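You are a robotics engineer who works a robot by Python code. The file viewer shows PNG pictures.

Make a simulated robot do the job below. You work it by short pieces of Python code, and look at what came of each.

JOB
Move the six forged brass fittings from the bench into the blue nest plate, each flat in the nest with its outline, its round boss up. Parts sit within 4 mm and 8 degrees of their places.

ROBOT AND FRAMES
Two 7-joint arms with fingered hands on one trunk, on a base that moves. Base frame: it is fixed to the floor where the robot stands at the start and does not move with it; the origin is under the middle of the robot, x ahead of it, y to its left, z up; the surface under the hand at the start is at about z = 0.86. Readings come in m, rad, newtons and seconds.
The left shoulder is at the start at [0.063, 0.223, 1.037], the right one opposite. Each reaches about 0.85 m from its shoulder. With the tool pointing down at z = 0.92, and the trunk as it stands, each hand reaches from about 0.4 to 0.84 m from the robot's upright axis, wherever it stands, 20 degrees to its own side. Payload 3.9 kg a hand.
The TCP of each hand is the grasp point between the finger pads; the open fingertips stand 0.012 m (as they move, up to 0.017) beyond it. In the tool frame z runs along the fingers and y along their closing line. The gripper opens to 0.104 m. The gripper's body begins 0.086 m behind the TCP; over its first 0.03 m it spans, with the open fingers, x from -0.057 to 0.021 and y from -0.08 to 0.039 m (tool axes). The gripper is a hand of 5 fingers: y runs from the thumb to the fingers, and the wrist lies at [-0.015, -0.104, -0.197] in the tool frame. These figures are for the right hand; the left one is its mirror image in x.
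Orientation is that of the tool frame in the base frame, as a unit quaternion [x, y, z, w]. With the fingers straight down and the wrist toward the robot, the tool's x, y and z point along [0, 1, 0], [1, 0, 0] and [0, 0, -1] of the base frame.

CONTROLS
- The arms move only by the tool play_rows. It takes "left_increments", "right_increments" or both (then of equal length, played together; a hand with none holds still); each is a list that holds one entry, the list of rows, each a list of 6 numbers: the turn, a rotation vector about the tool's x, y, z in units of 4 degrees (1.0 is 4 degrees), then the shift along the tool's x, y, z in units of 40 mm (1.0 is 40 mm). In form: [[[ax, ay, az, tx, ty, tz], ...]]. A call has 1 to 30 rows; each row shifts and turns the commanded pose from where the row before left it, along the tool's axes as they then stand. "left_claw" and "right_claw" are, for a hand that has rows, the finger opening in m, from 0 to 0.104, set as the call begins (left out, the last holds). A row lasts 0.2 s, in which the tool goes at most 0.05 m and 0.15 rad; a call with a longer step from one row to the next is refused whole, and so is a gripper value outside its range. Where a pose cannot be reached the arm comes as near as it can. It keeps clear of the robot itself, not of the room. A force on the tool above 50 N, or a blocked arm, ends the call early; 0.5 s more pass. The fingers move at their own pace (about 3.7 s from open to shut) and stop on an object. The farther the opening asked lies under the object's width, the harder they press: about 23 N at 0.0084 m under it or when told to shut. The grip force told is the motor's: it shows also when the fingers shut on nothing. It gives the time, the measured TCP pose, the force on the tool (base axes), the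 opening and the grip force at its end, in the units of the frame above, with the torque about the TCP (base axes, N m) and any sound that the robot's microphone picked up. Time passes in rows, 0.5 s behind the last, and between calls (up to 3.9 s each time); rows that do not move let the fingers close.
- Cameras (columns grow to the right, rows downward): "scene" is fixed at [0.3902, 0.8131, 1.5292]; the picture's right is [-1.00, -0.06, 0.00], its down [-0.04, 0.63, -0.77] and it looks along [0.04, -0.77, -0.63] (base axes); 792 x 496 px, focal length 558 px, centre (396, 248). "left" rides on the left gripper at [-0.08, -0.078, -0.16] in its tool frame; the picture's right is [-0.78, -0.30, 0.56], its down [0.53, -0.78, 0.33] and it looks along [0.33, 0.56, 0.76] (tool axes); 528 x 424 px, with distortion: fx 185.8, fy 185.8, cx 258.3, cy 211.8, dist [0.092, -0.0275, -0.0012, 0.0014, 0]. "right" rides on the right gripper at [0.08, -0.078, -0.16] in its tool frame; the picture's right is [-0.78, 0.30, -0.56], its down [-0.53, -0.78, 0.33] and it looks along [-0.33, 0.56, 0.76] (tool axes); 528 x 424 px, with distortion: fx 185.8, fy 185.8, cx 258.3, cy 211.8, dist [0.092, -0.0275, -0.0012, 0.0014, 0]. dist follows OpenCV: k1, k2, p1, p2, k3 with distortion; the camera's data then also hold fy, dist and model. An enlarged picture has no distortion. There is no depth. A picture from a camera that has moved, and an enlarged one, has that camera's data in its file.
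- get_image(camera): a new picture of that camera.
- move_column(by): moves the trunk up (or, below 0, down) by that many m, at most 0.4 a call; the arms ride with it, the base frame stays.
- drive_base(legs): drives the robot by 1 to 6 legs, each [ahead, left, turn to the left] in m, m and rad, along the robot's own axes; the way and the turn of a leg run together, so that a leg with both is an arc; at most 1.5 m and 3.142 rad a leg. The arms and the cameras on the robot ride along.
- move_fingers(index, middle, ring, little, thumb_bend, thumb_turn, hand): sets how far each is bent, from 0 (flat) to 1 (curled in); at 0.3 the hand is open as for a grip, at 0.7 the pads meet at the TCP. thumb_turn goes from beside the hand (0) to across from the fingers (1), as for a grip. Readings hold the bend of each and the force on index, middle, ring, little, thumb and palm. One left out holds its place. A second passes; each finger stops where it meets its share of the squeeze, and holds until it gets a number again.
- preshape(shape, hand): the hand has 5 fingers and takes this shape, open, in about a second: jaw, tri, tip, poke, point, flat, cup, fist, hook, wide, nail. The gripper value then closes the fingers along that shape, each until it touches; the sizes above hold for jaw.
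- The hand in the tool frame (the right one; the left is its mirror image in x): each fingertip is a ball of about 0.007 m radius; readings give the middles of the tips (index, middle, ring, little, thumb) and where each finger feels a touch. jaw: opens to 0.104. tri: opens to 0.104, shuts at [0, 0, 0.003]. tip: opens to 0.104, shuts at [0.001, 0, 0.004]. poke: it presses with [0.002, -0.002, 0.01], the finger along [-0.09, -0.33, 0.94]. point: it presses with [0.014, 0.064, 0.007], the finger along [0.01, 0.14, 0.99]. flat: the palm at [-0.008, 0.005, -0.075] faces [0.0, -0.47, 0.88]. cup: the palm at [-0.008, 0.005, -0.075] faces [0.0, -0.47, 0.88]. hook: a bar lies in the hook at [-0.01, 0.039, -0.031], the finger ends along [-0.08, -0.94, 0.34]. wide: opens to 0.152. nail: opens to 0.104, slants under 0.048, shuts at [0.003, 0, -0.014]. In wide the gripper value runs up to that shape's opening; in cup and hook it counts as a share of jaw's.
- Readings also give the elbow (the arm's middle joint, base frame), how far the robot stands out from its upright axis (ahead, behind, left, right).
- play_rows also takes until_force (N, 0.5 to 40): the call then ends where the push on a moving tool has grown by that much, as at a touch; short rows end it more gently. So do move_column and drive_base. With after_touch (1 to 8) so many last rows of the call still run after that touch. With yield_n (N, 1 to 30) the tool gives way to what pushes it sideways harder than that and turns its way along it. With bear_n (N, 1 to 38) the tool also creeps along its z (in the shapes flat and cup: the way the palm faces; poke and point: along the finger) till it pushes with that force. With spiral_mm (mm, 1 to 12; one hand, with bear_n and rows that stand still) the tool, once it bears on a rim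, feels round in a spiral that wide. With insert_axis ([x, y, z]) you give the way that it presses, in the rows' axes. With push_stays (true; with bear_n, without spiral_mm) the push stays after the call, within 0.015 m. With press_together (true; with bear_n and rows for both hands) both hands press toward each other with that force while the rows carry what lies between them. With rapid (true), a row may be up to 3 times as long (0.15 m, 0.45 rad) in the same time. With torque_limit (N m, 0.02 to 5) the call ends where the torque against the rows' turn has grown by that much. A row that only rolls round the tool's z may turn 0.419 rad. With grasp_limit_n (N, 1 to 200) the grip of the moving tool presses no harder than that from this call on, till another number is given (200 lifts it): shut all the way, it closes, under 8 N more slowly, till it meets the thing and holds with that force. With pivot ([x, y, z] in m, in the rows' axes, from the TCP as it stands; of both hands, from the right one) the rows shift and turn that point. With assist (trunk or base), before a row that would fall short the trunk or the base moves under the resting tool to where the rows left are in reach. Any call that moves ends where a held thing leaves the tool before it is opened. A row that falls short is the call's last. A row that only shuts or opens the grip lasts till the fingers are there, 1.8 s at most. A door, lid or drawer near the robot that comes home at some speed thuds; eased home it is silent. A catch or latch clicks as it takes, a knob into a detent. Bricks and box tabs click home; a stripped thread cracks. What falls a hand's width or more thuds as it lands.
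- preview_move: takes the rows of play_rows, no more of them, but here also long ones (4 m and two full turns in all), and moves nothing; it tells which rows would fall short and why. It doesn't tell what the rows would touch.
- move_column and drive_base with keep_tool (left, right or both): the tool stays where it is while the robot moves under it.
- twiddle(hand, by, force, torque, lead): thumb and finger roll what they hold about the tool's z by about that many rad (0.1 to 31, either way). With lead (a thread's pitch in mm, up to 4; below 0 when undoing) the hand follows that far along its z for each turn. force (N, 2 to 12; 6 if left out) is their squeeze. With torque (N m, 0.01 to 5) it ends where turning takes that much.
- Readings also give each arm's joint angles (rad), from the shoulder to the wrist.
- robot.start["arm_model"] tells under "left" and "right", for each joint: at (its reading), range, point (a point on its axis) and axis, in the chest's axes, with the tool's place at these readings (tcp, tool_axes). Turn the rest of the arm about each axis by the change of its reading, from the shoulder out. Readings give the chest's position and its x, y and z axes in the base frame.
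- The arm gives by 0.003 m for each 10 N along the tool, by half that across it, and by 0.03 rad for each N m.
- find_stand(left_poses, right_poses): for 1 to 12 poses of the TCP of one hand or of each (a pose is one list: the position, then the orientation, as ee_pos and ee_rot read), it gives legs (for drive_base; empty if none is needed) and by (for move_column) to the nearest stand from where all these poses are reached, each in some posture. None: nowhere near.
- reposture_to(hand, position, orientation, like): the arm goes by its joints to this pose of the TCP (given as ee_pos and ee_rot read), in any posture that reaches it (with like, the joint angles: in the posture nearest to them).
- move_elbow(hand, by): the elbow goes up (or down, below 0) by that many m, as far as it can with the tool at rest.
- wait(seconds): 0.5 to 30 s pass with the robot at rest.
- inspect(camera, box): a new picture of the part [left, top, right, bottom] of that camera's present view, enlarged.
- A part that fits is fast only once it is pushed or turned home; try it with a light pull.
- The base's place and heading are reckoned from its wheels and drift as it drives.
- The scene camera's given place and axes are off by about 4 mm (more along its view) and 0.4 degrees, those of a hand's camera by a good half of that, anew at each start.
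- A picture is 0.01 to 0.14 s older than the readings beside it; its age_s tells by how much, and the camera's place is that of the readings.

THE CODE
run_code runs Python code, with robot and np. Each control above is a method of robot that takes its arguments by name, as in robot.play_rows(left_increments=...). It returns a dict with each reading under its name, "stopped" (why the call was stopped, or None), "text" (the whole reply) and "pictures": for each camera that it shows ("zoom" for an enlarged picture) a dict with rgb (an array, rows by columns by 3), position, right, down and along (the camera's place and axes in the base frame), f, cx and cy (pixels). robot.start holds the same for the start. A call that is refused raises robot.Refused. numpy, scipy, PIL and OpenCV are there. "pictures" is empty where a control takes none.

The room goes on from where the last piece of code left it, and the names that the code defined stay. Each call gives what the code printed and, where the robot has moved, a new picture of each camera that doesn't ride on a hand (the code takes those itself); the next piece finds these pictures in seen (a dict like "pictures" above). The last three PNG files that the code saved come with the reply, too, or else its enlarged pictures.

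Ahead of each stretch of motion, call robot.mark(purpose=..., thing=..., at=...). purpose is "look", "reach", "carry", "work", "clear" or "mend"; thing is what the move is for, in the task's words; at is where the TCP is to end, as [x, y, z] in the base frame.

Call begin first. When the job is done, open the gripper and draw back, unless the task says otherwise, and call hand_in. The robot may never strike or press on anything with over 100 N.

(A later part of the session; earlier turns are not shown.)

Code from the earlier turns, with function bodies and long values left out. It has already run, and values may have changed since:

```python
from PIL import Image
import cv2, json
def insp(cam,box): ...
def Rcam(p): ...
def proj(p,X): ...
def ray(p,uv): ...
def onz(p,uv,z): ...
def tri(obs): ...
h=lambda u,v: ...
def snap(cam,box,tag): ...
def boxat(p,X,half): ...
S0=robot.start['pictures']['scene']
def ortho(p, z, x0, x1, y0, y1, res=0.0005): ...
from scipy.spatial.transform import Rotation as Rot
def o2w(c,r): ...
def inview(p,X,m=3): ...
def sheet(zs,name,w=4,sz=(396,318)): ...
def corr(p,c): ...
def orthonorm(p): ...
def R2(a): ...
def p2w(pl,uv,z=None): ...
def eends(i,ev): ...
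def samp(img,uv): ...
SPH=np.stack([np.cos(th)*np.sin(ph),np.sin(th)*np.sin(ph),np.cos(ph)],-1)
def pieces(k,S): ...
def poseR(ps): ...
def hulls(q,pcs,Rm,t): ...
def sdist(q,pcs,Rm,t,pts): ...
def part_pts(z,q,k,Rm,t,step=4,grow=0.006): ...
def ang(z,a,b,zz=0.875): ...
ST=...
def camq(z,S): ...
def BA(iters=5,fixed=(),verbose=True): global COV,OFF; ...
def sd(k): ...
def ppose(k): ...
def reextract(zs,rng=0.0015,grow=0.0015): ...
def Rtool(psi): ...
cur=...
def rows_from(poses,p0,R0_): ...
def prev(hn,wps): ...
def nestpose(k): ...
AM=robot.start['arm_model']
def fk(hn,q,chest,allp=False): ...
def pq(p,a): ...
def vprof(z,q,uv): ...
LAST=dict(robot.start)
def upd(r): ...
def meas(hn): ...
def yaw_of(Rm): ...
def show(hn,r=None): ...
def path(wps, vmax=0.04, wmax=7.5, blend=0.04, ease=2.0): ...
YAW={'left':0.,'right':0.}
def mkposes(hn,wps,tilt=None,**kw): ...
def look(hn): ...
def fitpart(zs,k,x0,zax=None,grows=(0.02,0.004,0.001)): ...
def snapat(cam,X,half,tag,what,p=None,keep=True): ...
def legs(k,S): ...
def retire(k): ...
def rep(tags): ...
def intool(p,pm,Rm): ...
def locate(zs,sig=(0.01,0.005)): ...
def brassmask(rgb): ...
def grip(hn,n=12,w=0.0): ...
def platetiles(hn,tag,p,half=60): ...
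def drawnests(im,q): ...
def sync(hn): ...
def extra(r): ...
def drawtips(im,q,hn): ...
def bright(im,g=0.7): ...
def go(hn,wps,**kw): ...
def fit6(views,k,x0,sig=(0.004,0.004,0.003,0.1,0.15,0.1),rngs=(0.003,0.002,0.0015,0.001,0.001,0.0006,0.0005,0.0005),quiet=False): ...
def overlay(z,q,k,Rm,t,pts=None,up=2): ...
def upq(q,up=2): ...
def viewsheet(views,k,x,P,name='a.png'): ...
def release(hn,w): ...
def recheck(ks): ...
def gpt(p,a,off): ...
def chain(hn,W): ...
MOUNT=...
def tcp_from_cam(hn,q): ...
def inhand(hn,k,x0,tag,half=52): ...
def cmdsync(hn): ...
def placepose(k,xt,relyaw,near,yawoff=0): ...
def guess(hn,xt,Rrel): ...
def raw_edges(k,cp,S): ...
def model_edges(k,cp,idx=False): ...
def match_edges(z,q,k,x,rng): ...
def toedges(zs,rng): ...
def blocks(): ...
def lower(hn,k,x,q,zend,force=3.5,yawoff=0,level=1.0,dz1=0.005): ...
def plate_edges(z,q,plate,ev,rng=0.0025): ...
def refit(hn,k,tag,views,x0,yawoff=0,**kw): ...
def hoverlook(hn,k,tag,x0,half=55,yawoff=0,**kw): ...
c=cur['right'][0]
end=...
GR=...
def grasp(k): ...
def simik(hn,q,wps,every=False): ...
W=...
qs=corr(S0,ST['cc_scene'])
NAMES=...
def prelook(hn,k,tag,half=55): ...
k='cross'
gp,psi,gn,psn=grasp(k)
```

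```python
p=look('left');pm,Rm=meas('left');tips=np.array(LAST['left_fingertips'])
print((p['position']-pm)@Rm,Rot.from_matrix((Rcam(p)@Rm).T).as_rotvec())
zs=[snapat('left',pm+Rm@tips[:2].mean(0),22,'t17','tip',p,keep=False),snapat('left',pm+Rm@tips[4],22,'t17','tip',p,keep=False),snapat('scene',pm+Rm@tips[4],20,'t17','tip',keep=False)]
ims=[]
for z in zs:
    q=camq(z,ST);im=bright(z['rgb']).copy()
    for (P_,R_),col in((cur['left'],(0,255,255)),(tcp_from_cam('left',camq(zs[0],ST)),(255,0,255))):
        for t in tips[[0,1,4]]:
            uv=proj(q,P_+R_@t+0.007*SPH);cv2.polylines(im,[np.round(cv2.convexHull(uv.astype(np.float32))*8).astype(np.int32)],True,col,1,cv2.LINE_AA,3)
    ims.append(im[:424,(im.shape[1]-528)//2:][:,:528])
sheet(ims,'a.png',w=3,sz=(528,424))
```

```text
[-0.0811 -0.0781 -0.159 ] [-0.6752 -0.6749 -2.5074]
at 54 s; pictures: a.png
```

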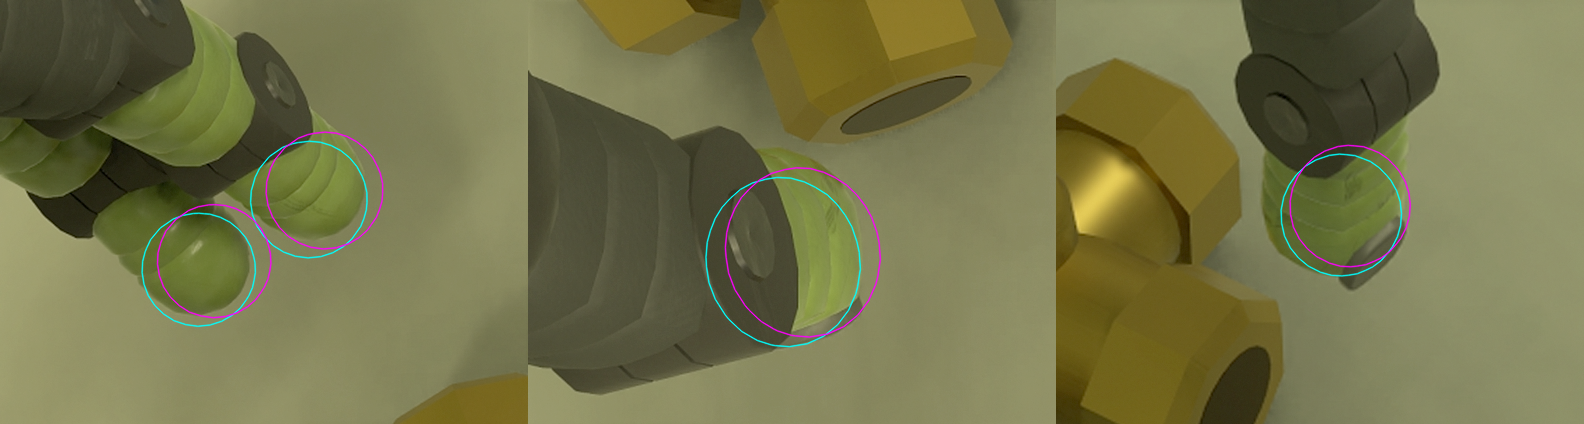

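```python
MOUNT['left']=(np.array([-0.0819,-0.0778,-0.1594]),MOUNT['left'][1])
def pick(k,tag,force=20):
    gp,psi,gn,psn=grasp(k);zg=ST['zax'][0]+GR[k]['dz']
    r=go('left',[[*gp,zg,psi]],vmax=0.015);pm,Rm=meas('left')
    if not r['stopped'] and abs(pm[2]-zg)<0.0022 and np.linalg.norm(LAST['left_contact_force'])<3:
        r=grip('left',force);extra(r)
    return inhand('left',k,[*ppose(k)[1],ST['p_'+k][2],0,0],tag,half=58)
x,xt,Rrel=pick('cross','t18')
```

```text
t 55.5 stopped None | pos [0.4893 0.2478 0.8807] yaw -28.66 zax [-0.0052 -0.0031 -1.    ] | cmd [0.4881 0.248  0.8811] -28.54
  F [-0.1, -0.3, 0.0] T [-0.02, -0.04, -0.04] w 0.0815 grip 0.0 [0.1, 0.0, 0.0, 0.0, 0.0, 0.0]
  tips [[-0.0092, 0.0461, 0.0036], [0.0083, 0.0472, 0.004], [0.0252, -0.0067, -0.0548], [0.0374, -0.0086, -0.0614], [-0.0005, -0.0484, 0.0034]] 
  q [1.339, 1.166, -0.927, 2.082, 1.332, -1.265, 0.365] elbow [0.1981, 0.517, 0.9927] chest [0.026, 0.0008, 1.0435] [0.0018, -0.0031, -0.0]
   ["left joints allow a turn about the tool's z of: [3.316, -2.618]"]
t 57.3 stopped None | pos [0.4888 0.2479 0.8803] yaw -28.66 zax [-0.0052 -0.0031 -1.    ] | cmd [0.4881 0.248  0.8811] -28.54
  F [0.3, 0.0, 0.1] T [-0.03, -0.01, -0.01] w 0.0576 grip 20.2 [9.5, 9.8, 0.0, 0.0, 19.2, 0.0]
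  tips [[-0.0098, 0.0355, 0.0041], [0.0077, 0.0341, 0.0037], [0.0252, -0.008, -0.0606], [0.0361, -0.0074, -0.0669], [-0.0006, -0.038, 0.0032]] 
  q [1.337, 1.166, -0.927, 2.082, 1.332, -1.264, 0.363] elbow [0.1981, 0.517, 0.9927] chest [0.0262, 0.0008, 1.0435] [0.0018, -0.0031, -0.0]
   ['left_touch: [[-0.009, 0.0307, 0.0044], [0.0081, 0.0312, 0.004], -, -, [0.0003, -0.0328, 0.0028]]', "left joints allow a turn about the tool's z of: [3.316, -2.618]"]
fit cross [0.4877 0.2474 0.8732] yaw/roll/pitch [-118.53    0.07    0.01] sd [0.2  0.08 0.32] [0.15 0.3  0.28] med 0.11 [750] inl 705
tcp by camera [0.4879 0.2484 0.8811] part in tool [-0.0009  0.0003  0.0079] rel yaw -89.92201831422807
at 57 s; pictures: scene, a.png
```

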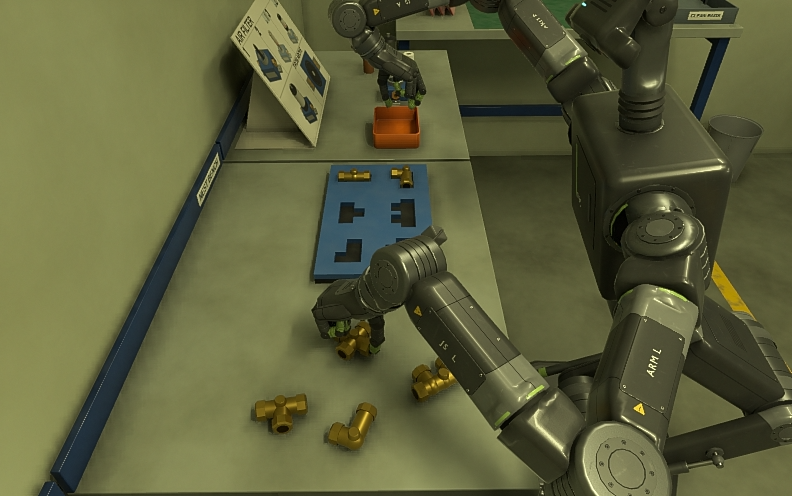

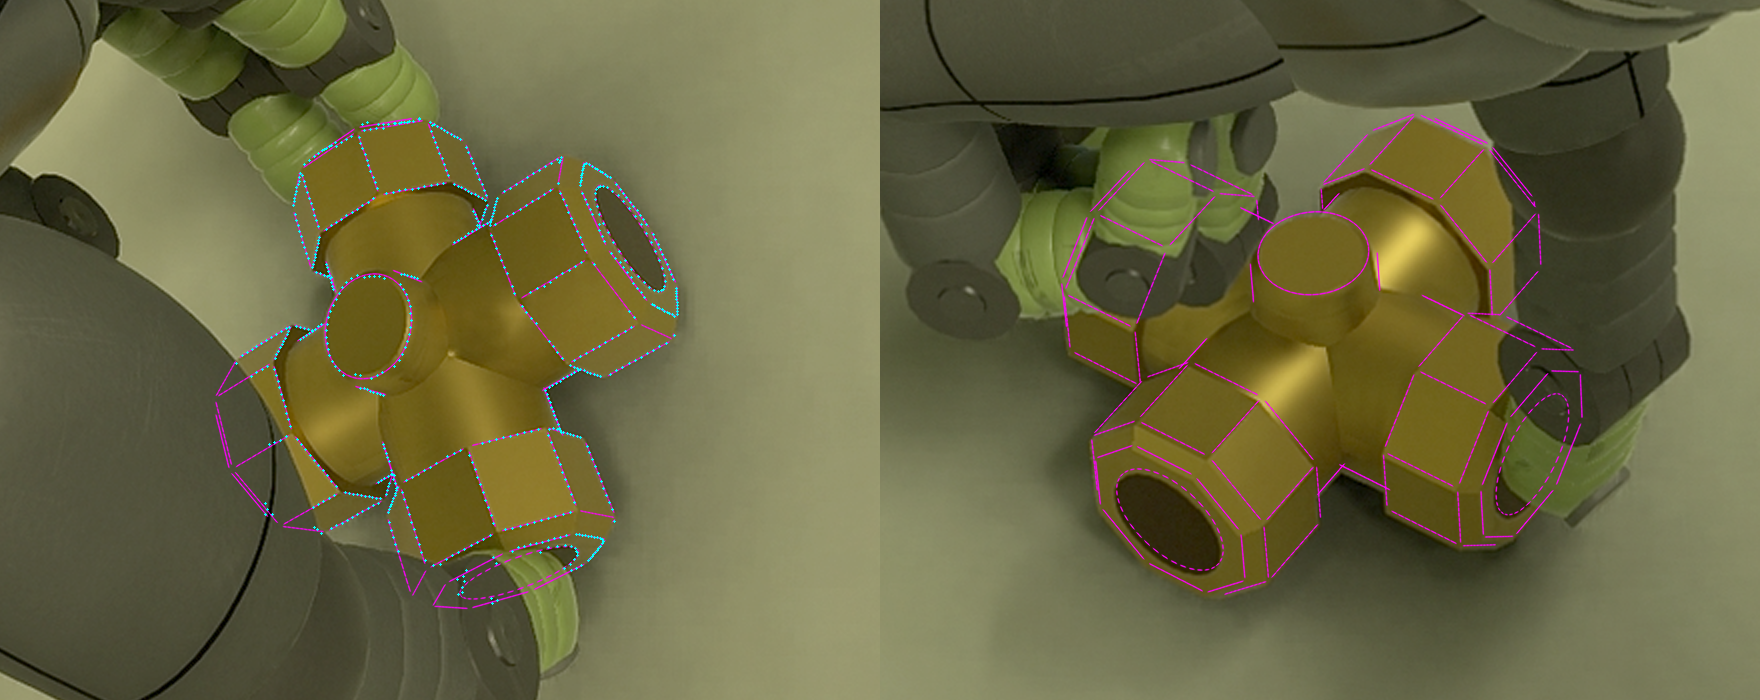

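```python
def carry(k,xt,Rrel,tag,zc=0.945):
    gp,psi,gn,psn=grasp(k);ry=np.degrees(np.arctan2(Rrel[0,0],Rrel[1,0]));gn,psn=placepose(k,xt,ry,psn);c=cur['left'][0];zh=0.882+0.013+0.008+xt[2]
    robot.mark(purpose='carry',thing=NAMES[k]+' to its nest',at=[float(gn[0]),float(gn[1]),0.894])
    r=go('left',[[c[0],c[1],zc,YAW['left']],[*gn,zc,psn],[*gn,zh,psn]],vmax=0.026,blend=0.03,ease=3)
    if r['stopped']: return None,None
    return hoverlook('left',k,tag,guess('left',xt,Rrel),half=58)
x,views=carry('cross',xt,Rrel,'t19',0.94)
```

```text
t 61.6 stopped None | pos [0.4227 0.0373 0.9114] yaw 3.49 zax [ 0.  0. -1.] | cmd [0.4228 0.0387 0.9109] 3.80
  F [0.9, 0.0, -3.8] T [0.0, -0.03, 0.0] w 0.0567 grip 19.5 [9.1, 9.4, 0.0, 0.1, 18.3, 0.1]
  tips [[-0.0098, 0.0355, 0.0041], [0.01, 0.0351, 0.0041], [0.025, -0.0039, -0.0659], [0.0371, -0.0051, -0.0711], [-0.0006, -0.038, 0.0032]] 
  q [1.92, 0.445, -1.457, 2.224, 1.166, -1.785, 1.766] elbow [0.3612, 0.3457, 1.0872] chest [0.0266, -0.0014, 1.0443] [0.0018, -0.0031, -0.0]
   ['left_touch: [[-0.0092, 0.0305, 0.0042], [0.0096, 0.0313, 0.0037], -, -, [-0.0006, -0.0325, 0.0028]]', "left joints allow a turn about the tool's z of: [4.363, -2.094]"]
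[('l', 0.06, 224), ('l', 0.07, 273), ('l', 0.13, 78), ('l', 0.07, 182), ('l', 0.13, 251), ('l', 0.06, 148), ('l', 0.08, 67), ('l', 0.06, 159), ('s', 0.11, 290)] plate [ 0.481  -0.073   0.0675  0.8821] n [ 0.0005  0.0004 -0.0002  0.0011 -0.0008  0.0007]
fit cross [0.4229 0.0379 0.9033] yaw/roll/pitch [-86.19  -0.06   0.42] sd [0.17 0.19 0.34] [0.15 0.32 0.31] med 0.09 [678] inl 633
  hand only: error mm [-0.31  0.01 21.19] deg -0.05
fit cross [0.4229 0.0379 0.9033] yaw/roll/pitch [-86.19  -0.06   0.46] sd [0.05 0.08 0.09] [0.11 0.23 0.23] med 0.12 [680, 400] inl 983
  both: error mm [-0.3   0.02 21.19] deg -0.06
tcp by camera [0.4223 0.0388 0.9119] part in tool [-0.001   0.0005  0.0086]
at 62 s; pictures: scene, a.png
```

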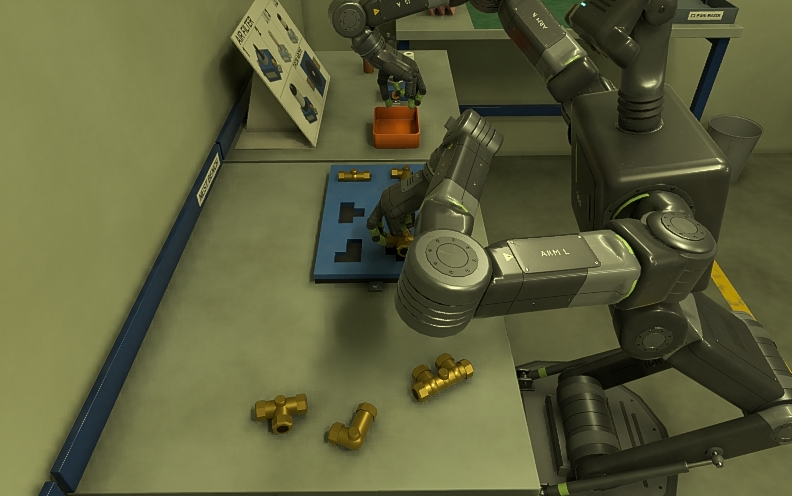

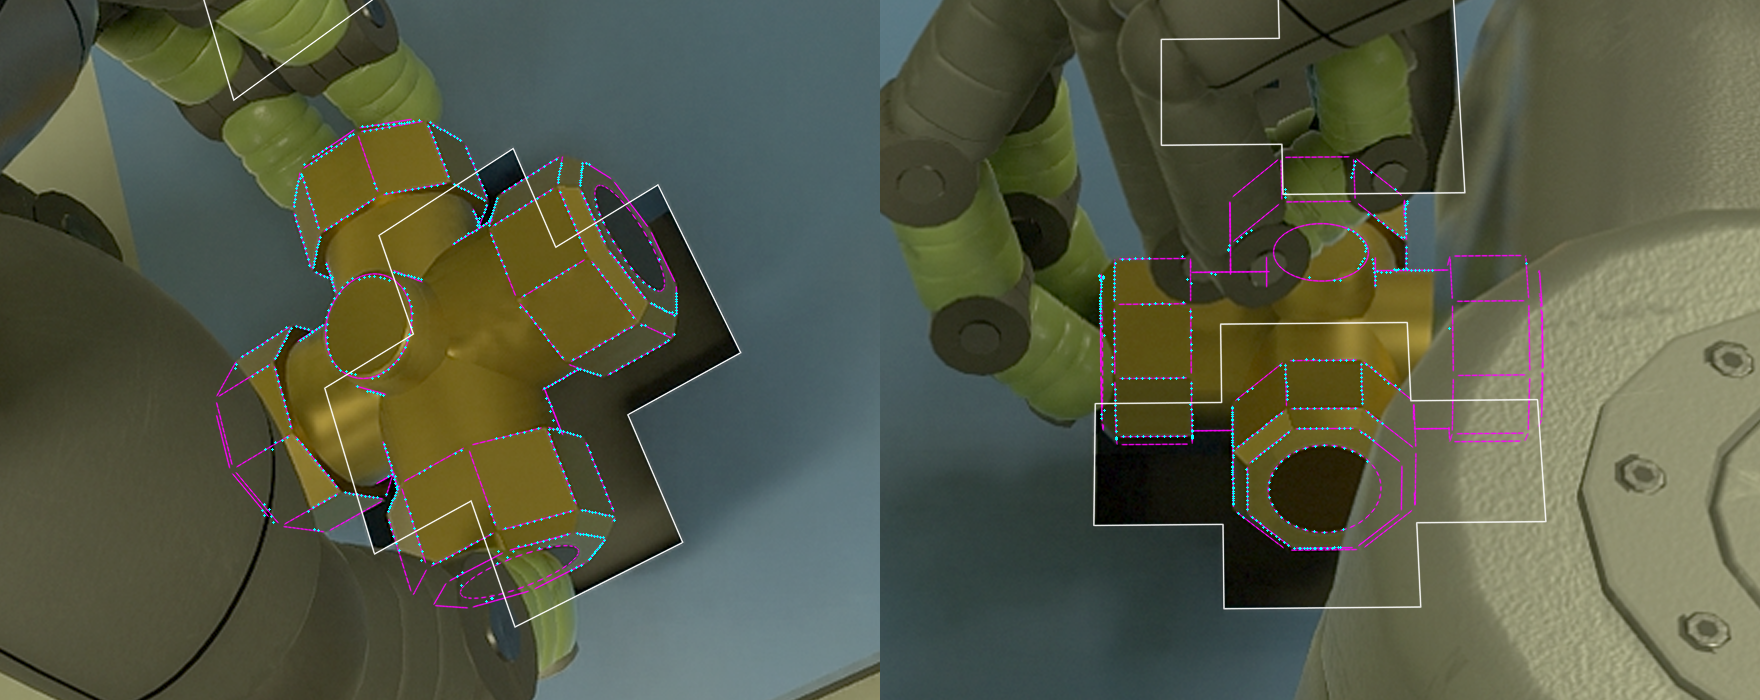

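```python
def setdown(k,x,views,tag,zend=0.8928,**kw):
    pm,Rm=tcp_from_cam('left',views[0][1]);dz=pm[2]-x[2]
    r=lower('left',k,x,views[0][1],zend,**kw);n,a=nestpose(k);pm,Rm=meas('left')
    return hoverlook('left',k,tag,[n[0],n[1],max(pm[2]-dz,0.885),a,0,0],half=58)
x,views=setdown('cross',x,views,'t20')
```

```text
shift [0.2884 0.052 ] yaw 0.05979677802756456 tilt [-0.0004 -0.4578  0.    ]
cmd offset [-0.0002  0.0001  0.0001] [0.0001 0.0002 0.0003] res 0.0027
t 63.5 stopped None | pos [0.4235 0.0391 0.8952] yaw 3.97 zax [-0.0012 -0.0071 -1.    ] | cmd [0.4229 0.0389 0.8929] 3.88
  F [-0.2, 0.1, -2.5] T [0.07, -0.09, 0.05] w 0.0567 grip 19.6 [9.0, 12.0, 0.0, 0.1, 18.6, 0.1]
  tips [[-0.0098, 0.0355, 0.0041], [0.01, 0.0351, 0.0041], [0.025, -0.0039, -0.0659], [0.0371, -0.0051, -0.0711], [-0.0006, -0.038, 0.0032]] 
  q [1.946, 0.454, -1.543, 2.239, 1.145, -1.721, 1.817] elbow [0.3601, 0.3443, 1.0946] chest [0.0272, -0.0007, 1.0439] [0.0018, -0.0031, -0.0]
   ['left_touch: [[-0.0091, 0.0305, 0.0045], [0.0093, 0.0322, 0.0067], -, -, [-0.0004, -0.0329, 0.0031]]', "left joints allow a turn about the tool's z of: [4.363, -2.094]"]
[('l', 0.07, 208), ('l', 0.07, 257), ('l', 0.13, 70), ('l', 0.09, 148), ('l', 0.11, 223), ('l', 0.06, 141), ('l', 0.11, 57), ('l', 0.09, 132), ('s', 0.11, 234)] plate [ 0.481  -0.073   0.0672  0.8821] n [-0.0001 -0.     -0.     -0.0012 -0.0011  0.0009]
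fit cross [0.423  0.0384 0.8862] yaw/roll/pitch [-85.7   -0.2   -0.01] sd [0.19 0.2  0.37] [0.17 0.34 0.32] med 0.1 [670] inl 625
  hand only: error mm [-0.23  0.48  4.12] deg 0.45
fit cross [0.423  0.0384 0.8863] yaw/roll/pitch [-85.75  -0.15   0.1 ] sd [0.06 0.09 0.11] [0.12 0.25 0.26] med 0.18 [678, 342] inl 917
  both: error mm [-0.2   0.47  4.17] deg 0.4
tcp by camera [0.422  0.0392 0.8947] part in tool [-0.0009  0.001   0.0084]
at 63 s; pictures: scene, a.png
```

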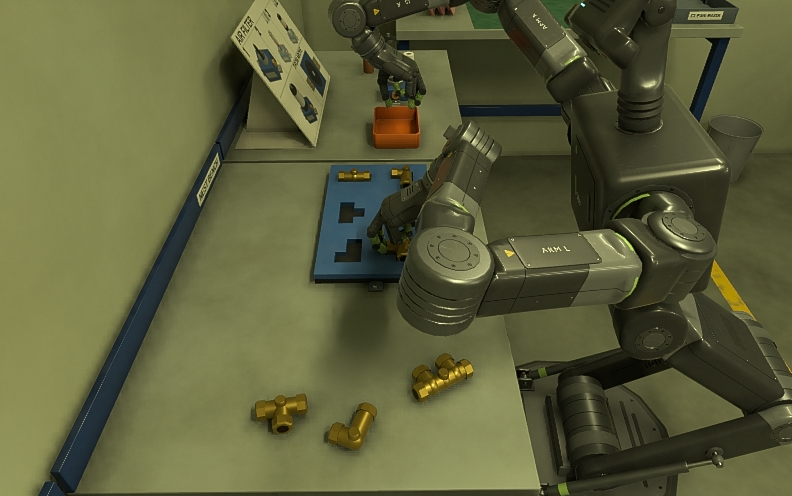

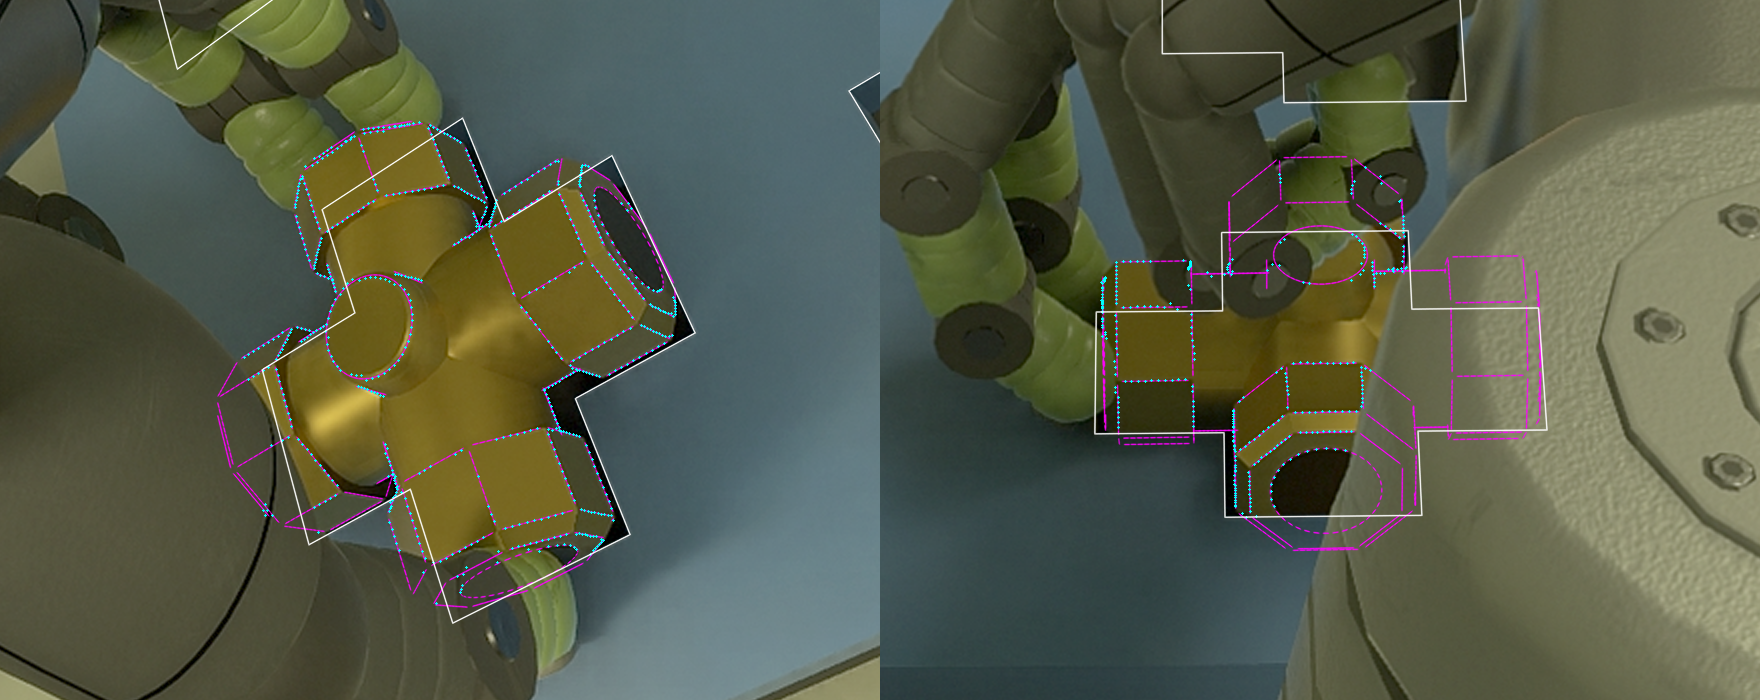

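```python
def letgo_next(k,w,tag,k2,w2,tag2):
    c=cur['left'][0];robot.mark(purpose='clear',thing=NAMES[k],at=[float(c[0]),float(c[1]),0.945])
    release('left',w);n,a=nestpose(k)
    x,views=hoverlook('left',k,tag,[n[0],n[1],0.885,a,0,0],half=58)
    if abs(x[2]-n[2]-0.003)>0.001 or np.abs(x[4:]).max()>0.035: print('NOT SEATED');return False
    if k2 is None: return True
    Image.open('a.png').save('b.png');recheck([k2])
    gp,psi,gn,psn=grasp(k2);robot.mark(purpose='reach',thing=NAMES[k2],at=[float(gp[0]),float(gp[1]),0.873+GR[k2]['dz']])
    r=go('left',[[c[0],c[1],0.95,YAW['left']],[*gp,0.95,psi],[*gp,0.918,psi]],claw=w2,vmax=0.034,blend=0.025,tilt=[0,0,0])
    return prelook('left',k2,tag2,half=60)
letgo_next('cross',0.072,'t21','mani',None,'t22')
```

```text
t 65.0 stopped None | pos [0.4233 0.0393 0.8949] yaw 4.13 zax [ 0.003  -0.0056 -1.    ] | cmd [0.4229 0.0389 0.8929] 3.88
  F [-0.1, 0.4, 2.2] T [0.02, -0.09, 0.05] w 0.076 grip 0.0 [0.1, 2.1, 0.0, 0.1, 0.1, 0.0]
  tips [[-0.0089, 0.0426, 0.0043], [0.0096, 0.0447, 0.0045], [0.0247, -0.0082, -0.0573], [0.0361, -0.01, -0.0642], [0.0001, -0.0443, 0.003]] 
  q [1.944, 0.454, -1.545, 2.239, 1.141, -1.721, 1.817] elbow [0.3601, 0.3443, 1.0946] chest [0.0261, -0.0019, 1.0435] [0.0018, -0.0031, -0.0]
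   ['left_touch: [-, [0.0129, 0.0445, 0.0128], -, -, -]', "left joints allow a turn about the tool's z of: [4.363, -2.094]"]
[('l', 0.06, 203), ('l', 0.08, 250), ('l', 0.22, 72), ('l', 0.08, 135), ('l', 0.09, 220), ('l', 0.09, 137), ('l', 0.11, 57), ('l', 0.08, 121), ('s', 0.11, 230)] plate [ 0.481  -0.073   0.0672  0.882 ] n [ 0.0009  0.0003 -0.0009 -0.0004 -0.0004 -0.001 ]
fit cross [0.4221 0.0386 0.8851] yaw/roll/pitch [-85.67   0.05   0.03] sd [0.18 0.19 0.35] [0.16 0.33 0.31] med 0.11 [677] inl 644
  hand only: error mm [-1.07  0.67  3.04] deg 0.48
fit cross [0.4222 0.0386 0.885 ] yaw/roll/pitch [-85.66   0.07   0.02] sd [0.06 0.1  0.12] [0.12 0.24 0.27] med 0.15 [679, 309] inl 910
  both: error mm [-1.02  0.72  2.94] deg 0.48
tcp by camera [0.422  0.0394 0.894 ] part in tool [-0.0007  0.0001  0.009 ]
mani [ 0.3545  0.3149 -2.5429] (array([ 0.3545,  0.315 , -2.5422]), np.float64(0.9403212854340666), [280])
t 68.8 stopped None | pos [0.3617 0.3059 0.918 ] yaw -55.67 zax [-0.0025  0.0013 -1.    ] | cmd [0.3599 0.3071 0.918 ] -55.70
  F [-0.6, -0.3, -1.0] T [0.02, -0.04, -0.01] w 0.0753 grip 0.0 [0.1, 0.0, 0.1, 0.0, 0.1, 0.0]
  tips [[-0.0089, 0.0426, 0.0043], [0.0096, 0.0446, 0.0042], [0.0244, -0.007, -0.0559], [0.0359, -0.0096, -0.0622], [0.0001, -0.0443, 0.003]] 
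  q [1.735, 1.632, -1.253, 2.218, 1.983, -1.203, -0.379] elbow [0.0613, 0.5506, 1.042] chest [0.0248, -0.0008, 1.0429] [0.0018, -0.0031, -0.0]
   ["left joints allow a turn about the tool's z of: [2.967, -0.873]"]
fit mani [0.3542 0.3148 0.8728] yaw/roll/pitch [-145.68    0.09   -0.03] sd [0.23 0.09 0.46] [0.13 0.43 0.28] med 0.14 [810] inl 727
model [0.3541 0.3148 0.8731] -145.65838141183283 score 683.47827396507
ok True part [ 0.3541  0.3149 -2.5423] tcp by cam [0.3616 0.3076 0.9183] in tool [-0.002  -0.0101  0.0452] n [ 0.0003 -0.0002 -0.0003 -0.0001  0.0012  0.0014] cc [-0.0012 -0.0002 -0.0002  0.0013 -0.0022  0.0035]
at 69 s; pictures: scene, b.png, a.png
```

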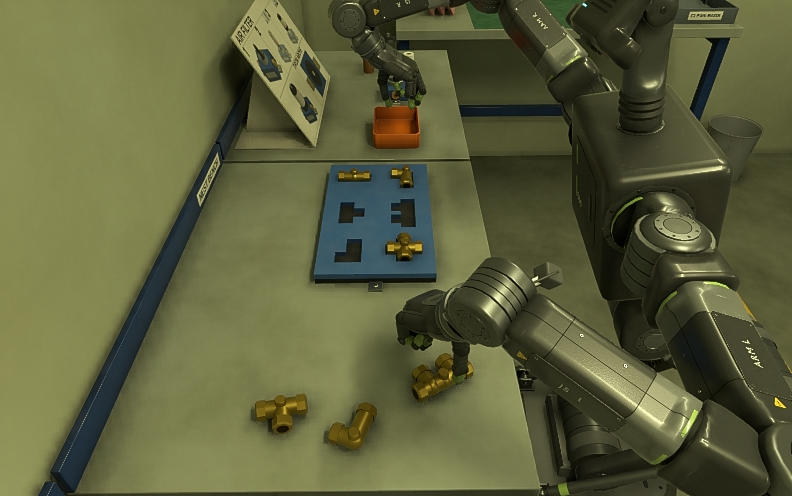

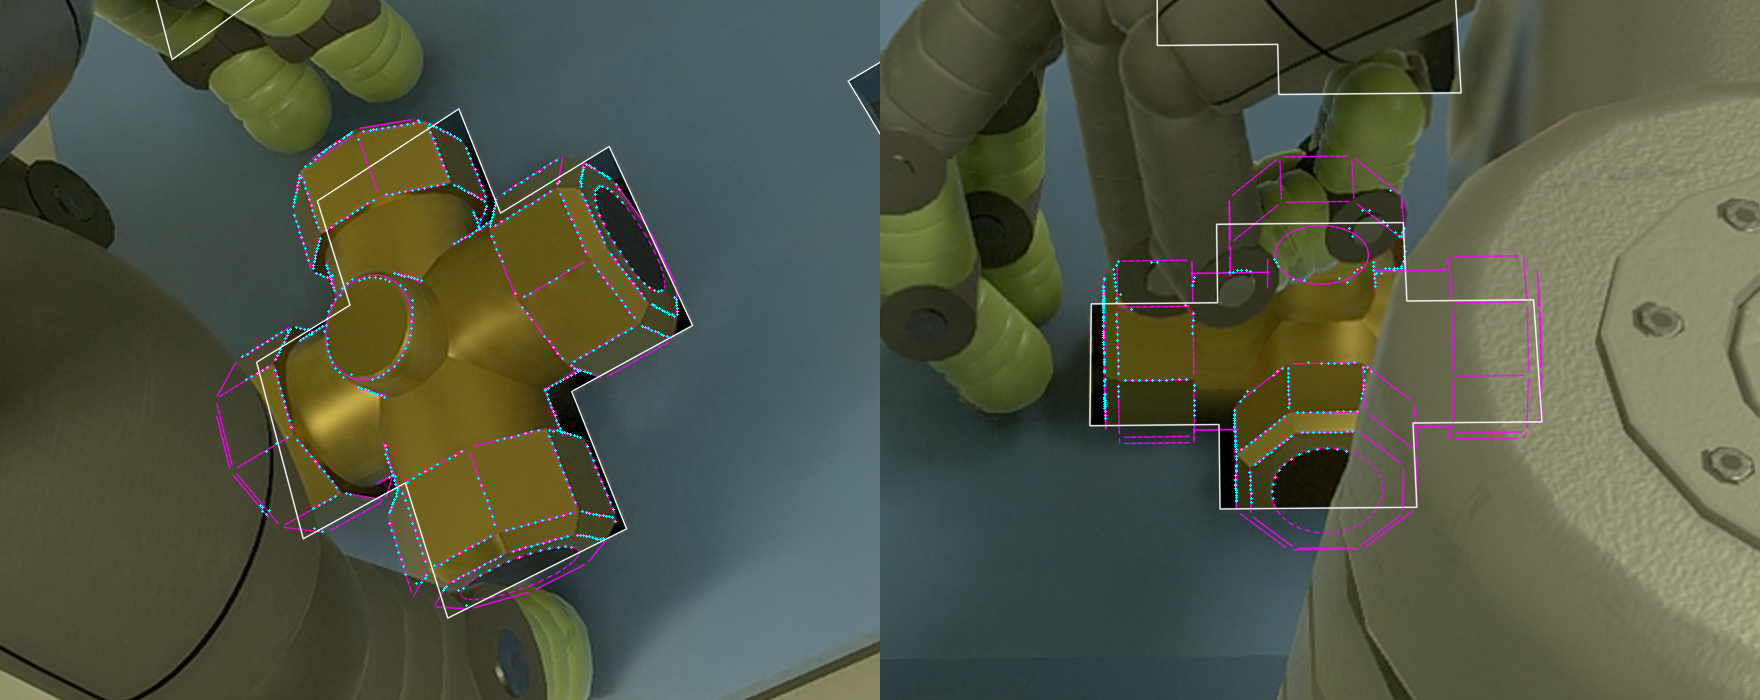

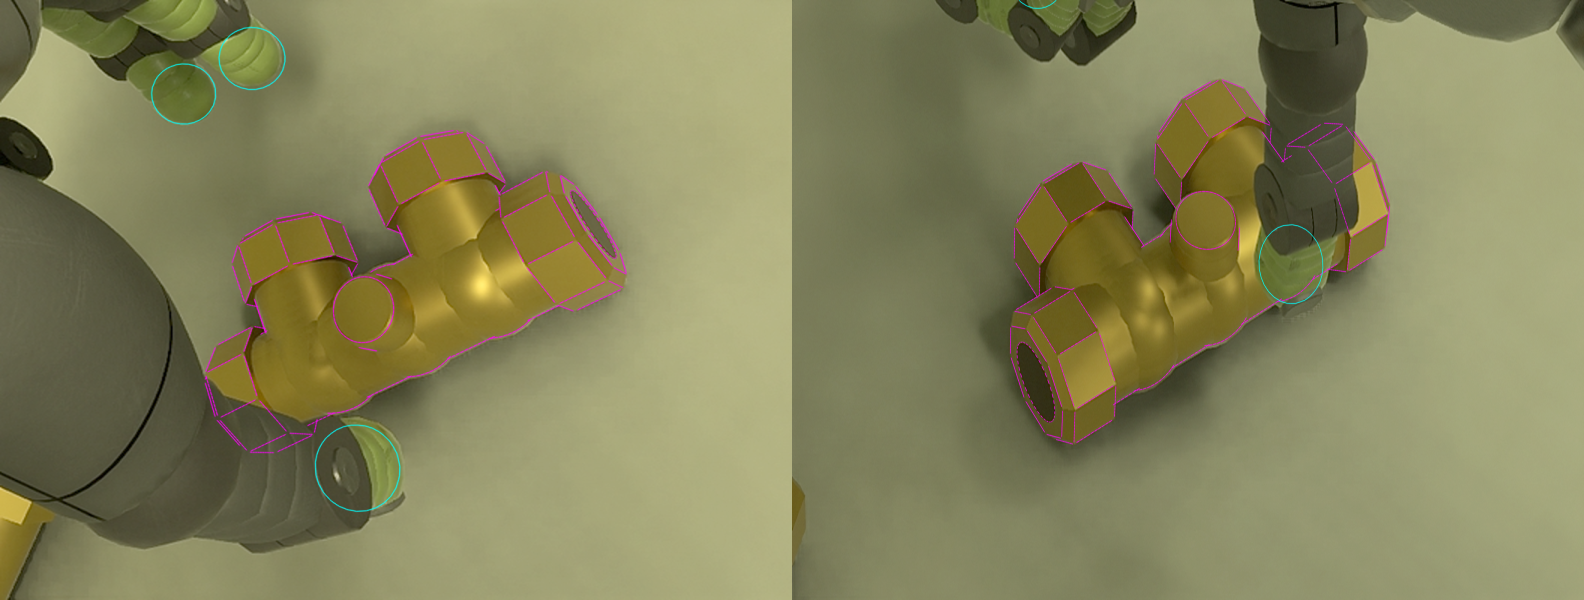

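```python
def pick(k,tag,force=20,w=None):
    gp,psi,gn,psn=grasp(k);zg=ST['zax'][0]+GR[k]['dz']
    r=go('left',[[*gp,zg,psi]],vmax=0.015,claw=w);pm,Rm=meas('left')
    if not r['stopped'] and abs(pm[2]-zg)<0.0022 and np.linalg.norm(LAST['left_contact_force'])<3:
        r=grip('left',force);extra(r)
    return inhand('left',k,[*ppose(k)[1],ST['p_'+k][2],0,0],tag,half=60)
GR['mani']['off']=[0.0008,0.0095]
x,xt,Rrel=pick('mani','t23',20,0.06)
```

```text
t 70.2 stopped None | pos [0.3605 0.3056 0.8789] yaw -55.67 zax [-0.0025  0.0013 -1.    ] | cmd [0.3588 0.3066 0.8781] -55.66
  F [0.0, 0.1, 0.3] T [-0.01, 0.01, 0.01] w 0.0598 grip 0.1 [0.0, 0.0, 0.1, 0.0, 0.0, 0.1]
  tips [[-0.0096, 0.0367, 0.0039], [0.0095, 0.0361, 0.0037], [0.0252, -0.0067, -0.0553], [0.0364, -0.0079, -0.0619], [-0.0004, -0.0382, 0.0033]] 
  q [1.653, 1.665, -1.321, 2.253, 1.922, -1.08, -0.426] elbow [0.0503, 0.553, 1.0431] chest [0.0248, -0.0008, 1.0429] [0.0018, -0.0031, -0.0]
   ["left joints allow a turn about the tool's z of: [3.142, -0.698]"]
t 72.0 stopped None | pos [0.3601 0.3053 0.879 ] yaw -55.67 zax [-0.0031  0.0032 -1.    ] | cmd [0.3588 0.3066 0.8781] -55.66
  F [-2.0, -1.6, -0.1] T [0.03, 0.01, -0.04] w 0.0367 grip 19.9 [9.9, 9.6, 0.0, 0.0, 19.0, 0.0]
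  tips [[-0.0083, 0.0234, 0.0036], [0.0087, 0.0242, 0.0034], [0.0251, -0.007, -0.0614], [0.0361, -0.0075, -0.0669], [-0.0009, -0.0288, 0.003]] 
  q [1.653, 1.665, -1.321, 2.253, 1.922, -1.082, -0.426] elbow [0.0503, 0.553, 1.0431] chest [0.0246, -0.001, 1.0429] [0.0018, -0.0031, -0.0]
   ['left_touch: [[-0.0079, 0.0196, 0.0042], [0.0095, 0.0203, 0.0042], -, -, [-0.0006, -0.024, 0.0037]]', "left joints allow a turn about the tool's z of: [3.142, -0.698]"]
fit mani [0.3532 0.315  0.8725] yaw/roll/pitch [-145.83    0.37    0.02] sd [0.25 0.1  0.42] [0.13 0.47 0.3 ] med 0.11 [615] inl 571
tcp by camera [0.3588 0.3063 0.8783] part in tool [ 0.0003 -0.0103  0.0059] rel yaw -90.23383818057162
at 72 s; pictures: scene, a.png
```

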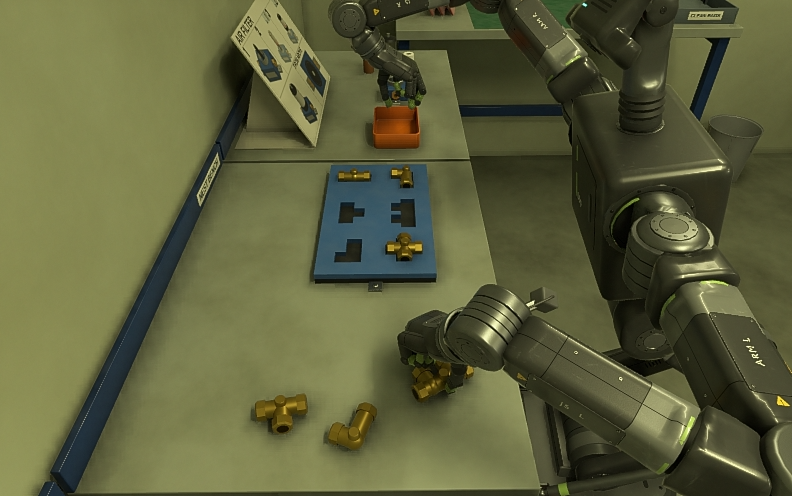

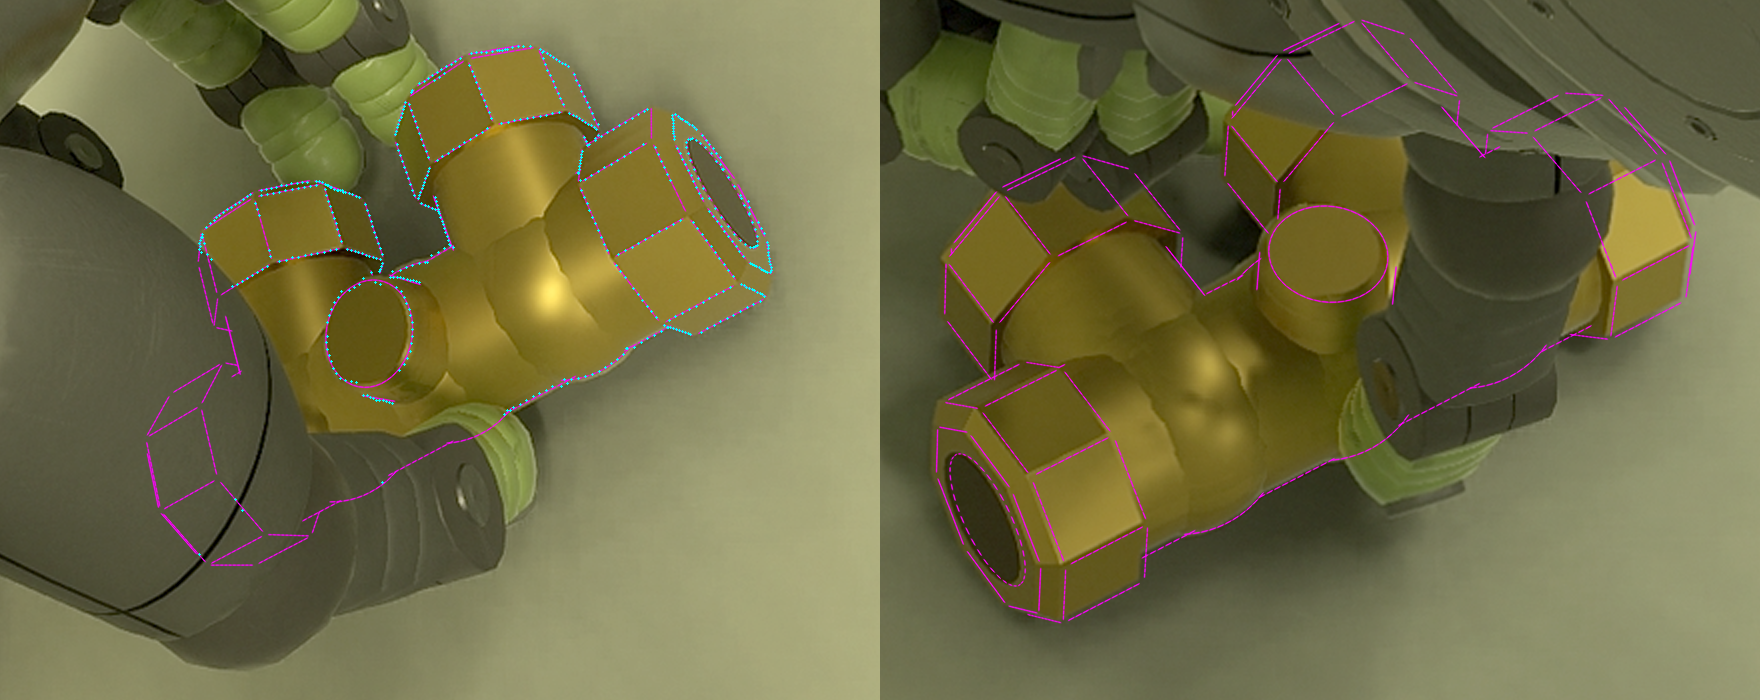

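```python
x,views=carry('mani',xt,Rrel,'t24',0.945)
```

```text
t 77.5 stopped None | pos [ 0.4306 -0.0751  0.908 ] yaw 4.05 zax [ 0.0042  0.0016 -1.    ] | cmd [ 0.431  -0.0751  0.9089] 4.12
  F [0.4, -0.5, -5.4] T [0.03, -0.03, 0.02] w 0.0352 grip 19.8 [9.6, 8.9, 0.1, 0.0, 18.2, 0.0]
  tips [[-0.0086, 0.0238, 0.0043], [0.0087, 0.0242, 0.0034], [0.0251, -0.0049, -0.0653], [0.0374, -0.0064, -0.069], [-0.0009, -0.0288, 0.003]] 
  q [2.051, 0.084, -1.597, 1.922, 1.227, -1.681, 1.888] elbow [0.3785, 0.2312, 1.1312] chest [0.0258, -0.0008, 1.0442] [0.0018, -0.0031, -0.0]
   ['left_touch: [[-0.0088, 0.0197, 0.0048], [0.0109, 0.02, 0.0041], -, -, [-0.0001, -0.0239, 0.0044]]', "left joints allow a turn about the tool's z of: [4.189, -1.571]"]
[('l', 0.05, 96), ('l', 0.05, 194), ('l', 0.05, 213), ('l', 0.09, 88), ('l', 0.09, 119), ('l', 0.09, 159), ('l', 0.06, 51), ('l', 0.07, 115), ('l', 0.11, 90), ('l', 0.08, 112), ('s', 0.11, 220)] plate [ 0.4809 -0.073   0.0676  0.8821] n [ 0.0003  0.0004 -0.      0.0001 -0.0009  0.0008]
fit mani [ 0.4195 -0.0761  0.9024] yaw/roll/pitch [-86.3    1.42  -0.11] sd [0.25 0.23 0.47] [0.14 0.49 0.33] med 0.13 [554] inl 495
  hand only: error mm [-1.2  -0.6  20.32] deg -0.18
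tcp by camera [ 0.4296 -0.0757  0.9087] part in tool [ 0.0003 -0.0101  0.0063]
at 77 s; pictures: scene, a.png
```

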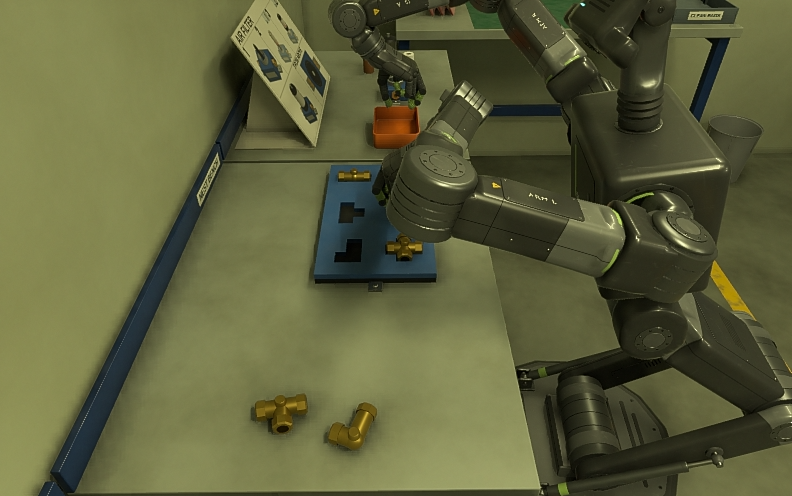

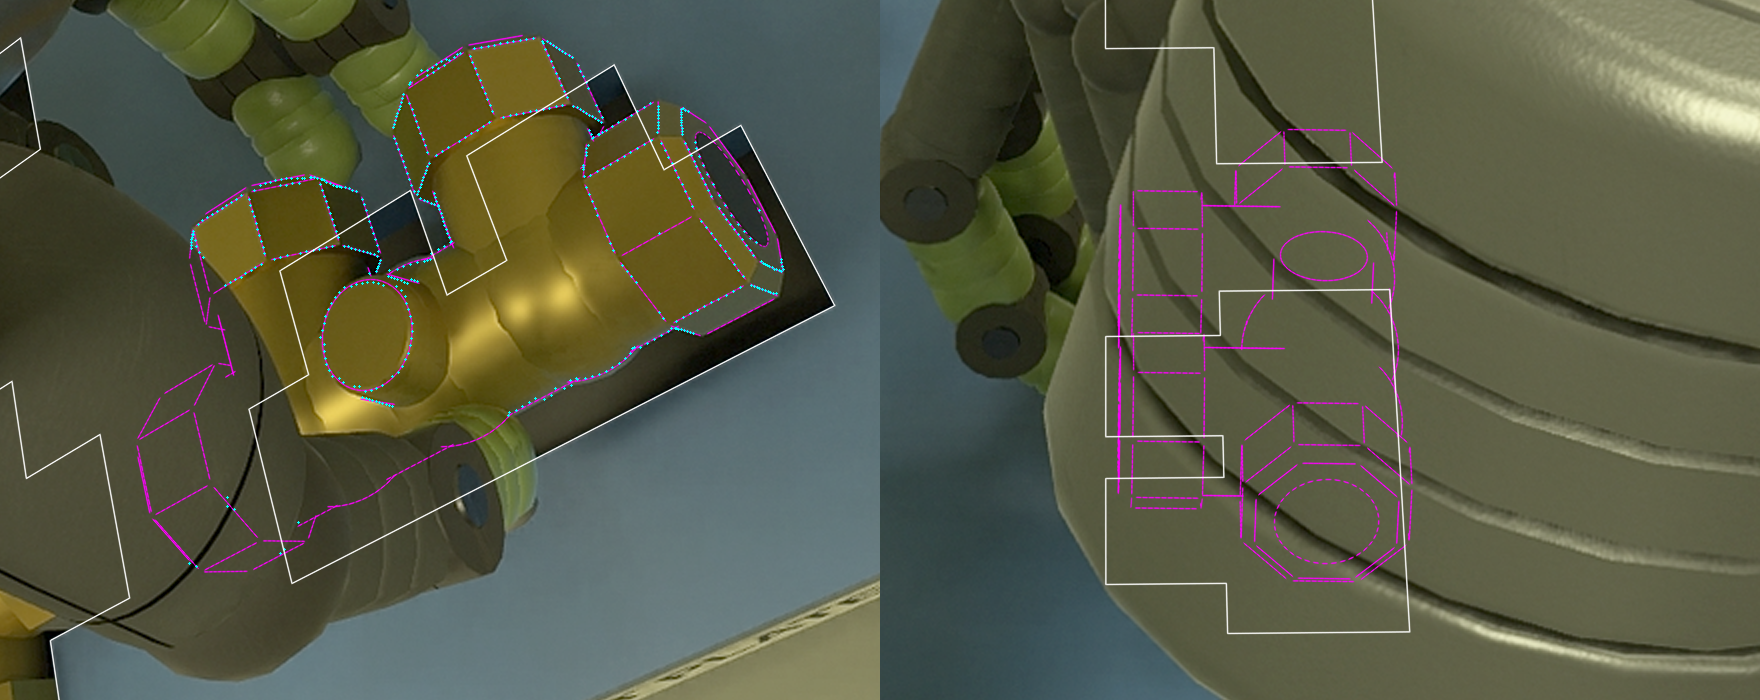

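```python
x,views=setdown('mani',x,views,'t25',zend=0.8938)
```

```text
shift [1.3542 0.629 ] yaw 0.17781987239771269 tilt [1.4186 0.1198 0.0015]
cmd offset [-0.0005 -0.0004  0.    ] [ 0.0003 -0.     -0.0004] res 0.0039
t 79.2 stopped None | pos [ 0.4325 -0.0746  0.894 ] yaw 4.05 zax [-0.0254 -0.0009 -0.9997] | cmd [ 0.4319 -0.075   0.8938] 4.28
  F [0.2, 1.0, -3.5] T [0.01, -0.09, 0.03] w 0.0352 grip 19.7 [10.9, 8.8, 0.0, 0.1, 18.2, 0.0]
  tips [[-0.0086, 0.0238, 0.0043], [0.0087, 0.0242, 0.0034], [0.0251, -0.0049, -0.0653], [0.0374, -0.0064, -0.069], [-0.0009, -0.0288, 0.003]] 
  q [2.019, 0.089, -1.609, 1.909, 1.222, -1.663, 1.876] elbow [0.3791, 0.2344, 1.1209] chest [0.0258, -0.0008, 1.0442] [0.0018, -0.0031, -0.0]
   ['left_touch: [[-0.0095, 0.0206, 0.0058], [0.0101, 0.0198, 0.0041], -, -, [0.0, -0.0243, 0.0038]]', "left joints allow a turn about the tool's z of: [4.189, -1.571]"]
[('l', 0.06, 69), ('l', 0.06, 167), ('l', 0.07, 189), ('l', 0.14, 75), ('l', 0.06, 95), ('l', 0.1, 131), ('l', 0.05, 40), ('l', 0.06, 113), ('l', 0.13, 87), ('l', 0.07, 90), ('s', 0.11, 238)] plate [ 0.4809 -0.073   0.0677  0.8821] n [-0.     -0.0004  0.0003 -0.0003 -0.0002 -0.0007]
fit mani [ 0.4209 -0.0749  0.889 ] yaw/roll/pitch [-86.36  -0.44  -0.  ] sd [0.24 0.22 0.49] [0.14 0.47 0.33] med 0.12 [531] inl 470
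  hand only: error mm [0.2  0.66 6.92] deg -0.24
tcp by camera [ 0.4313 -0.0743  0.8948] part in tool [ 0.0002 -0.0102  0.0061]
at 79 s; pictures: scene, a.png
```

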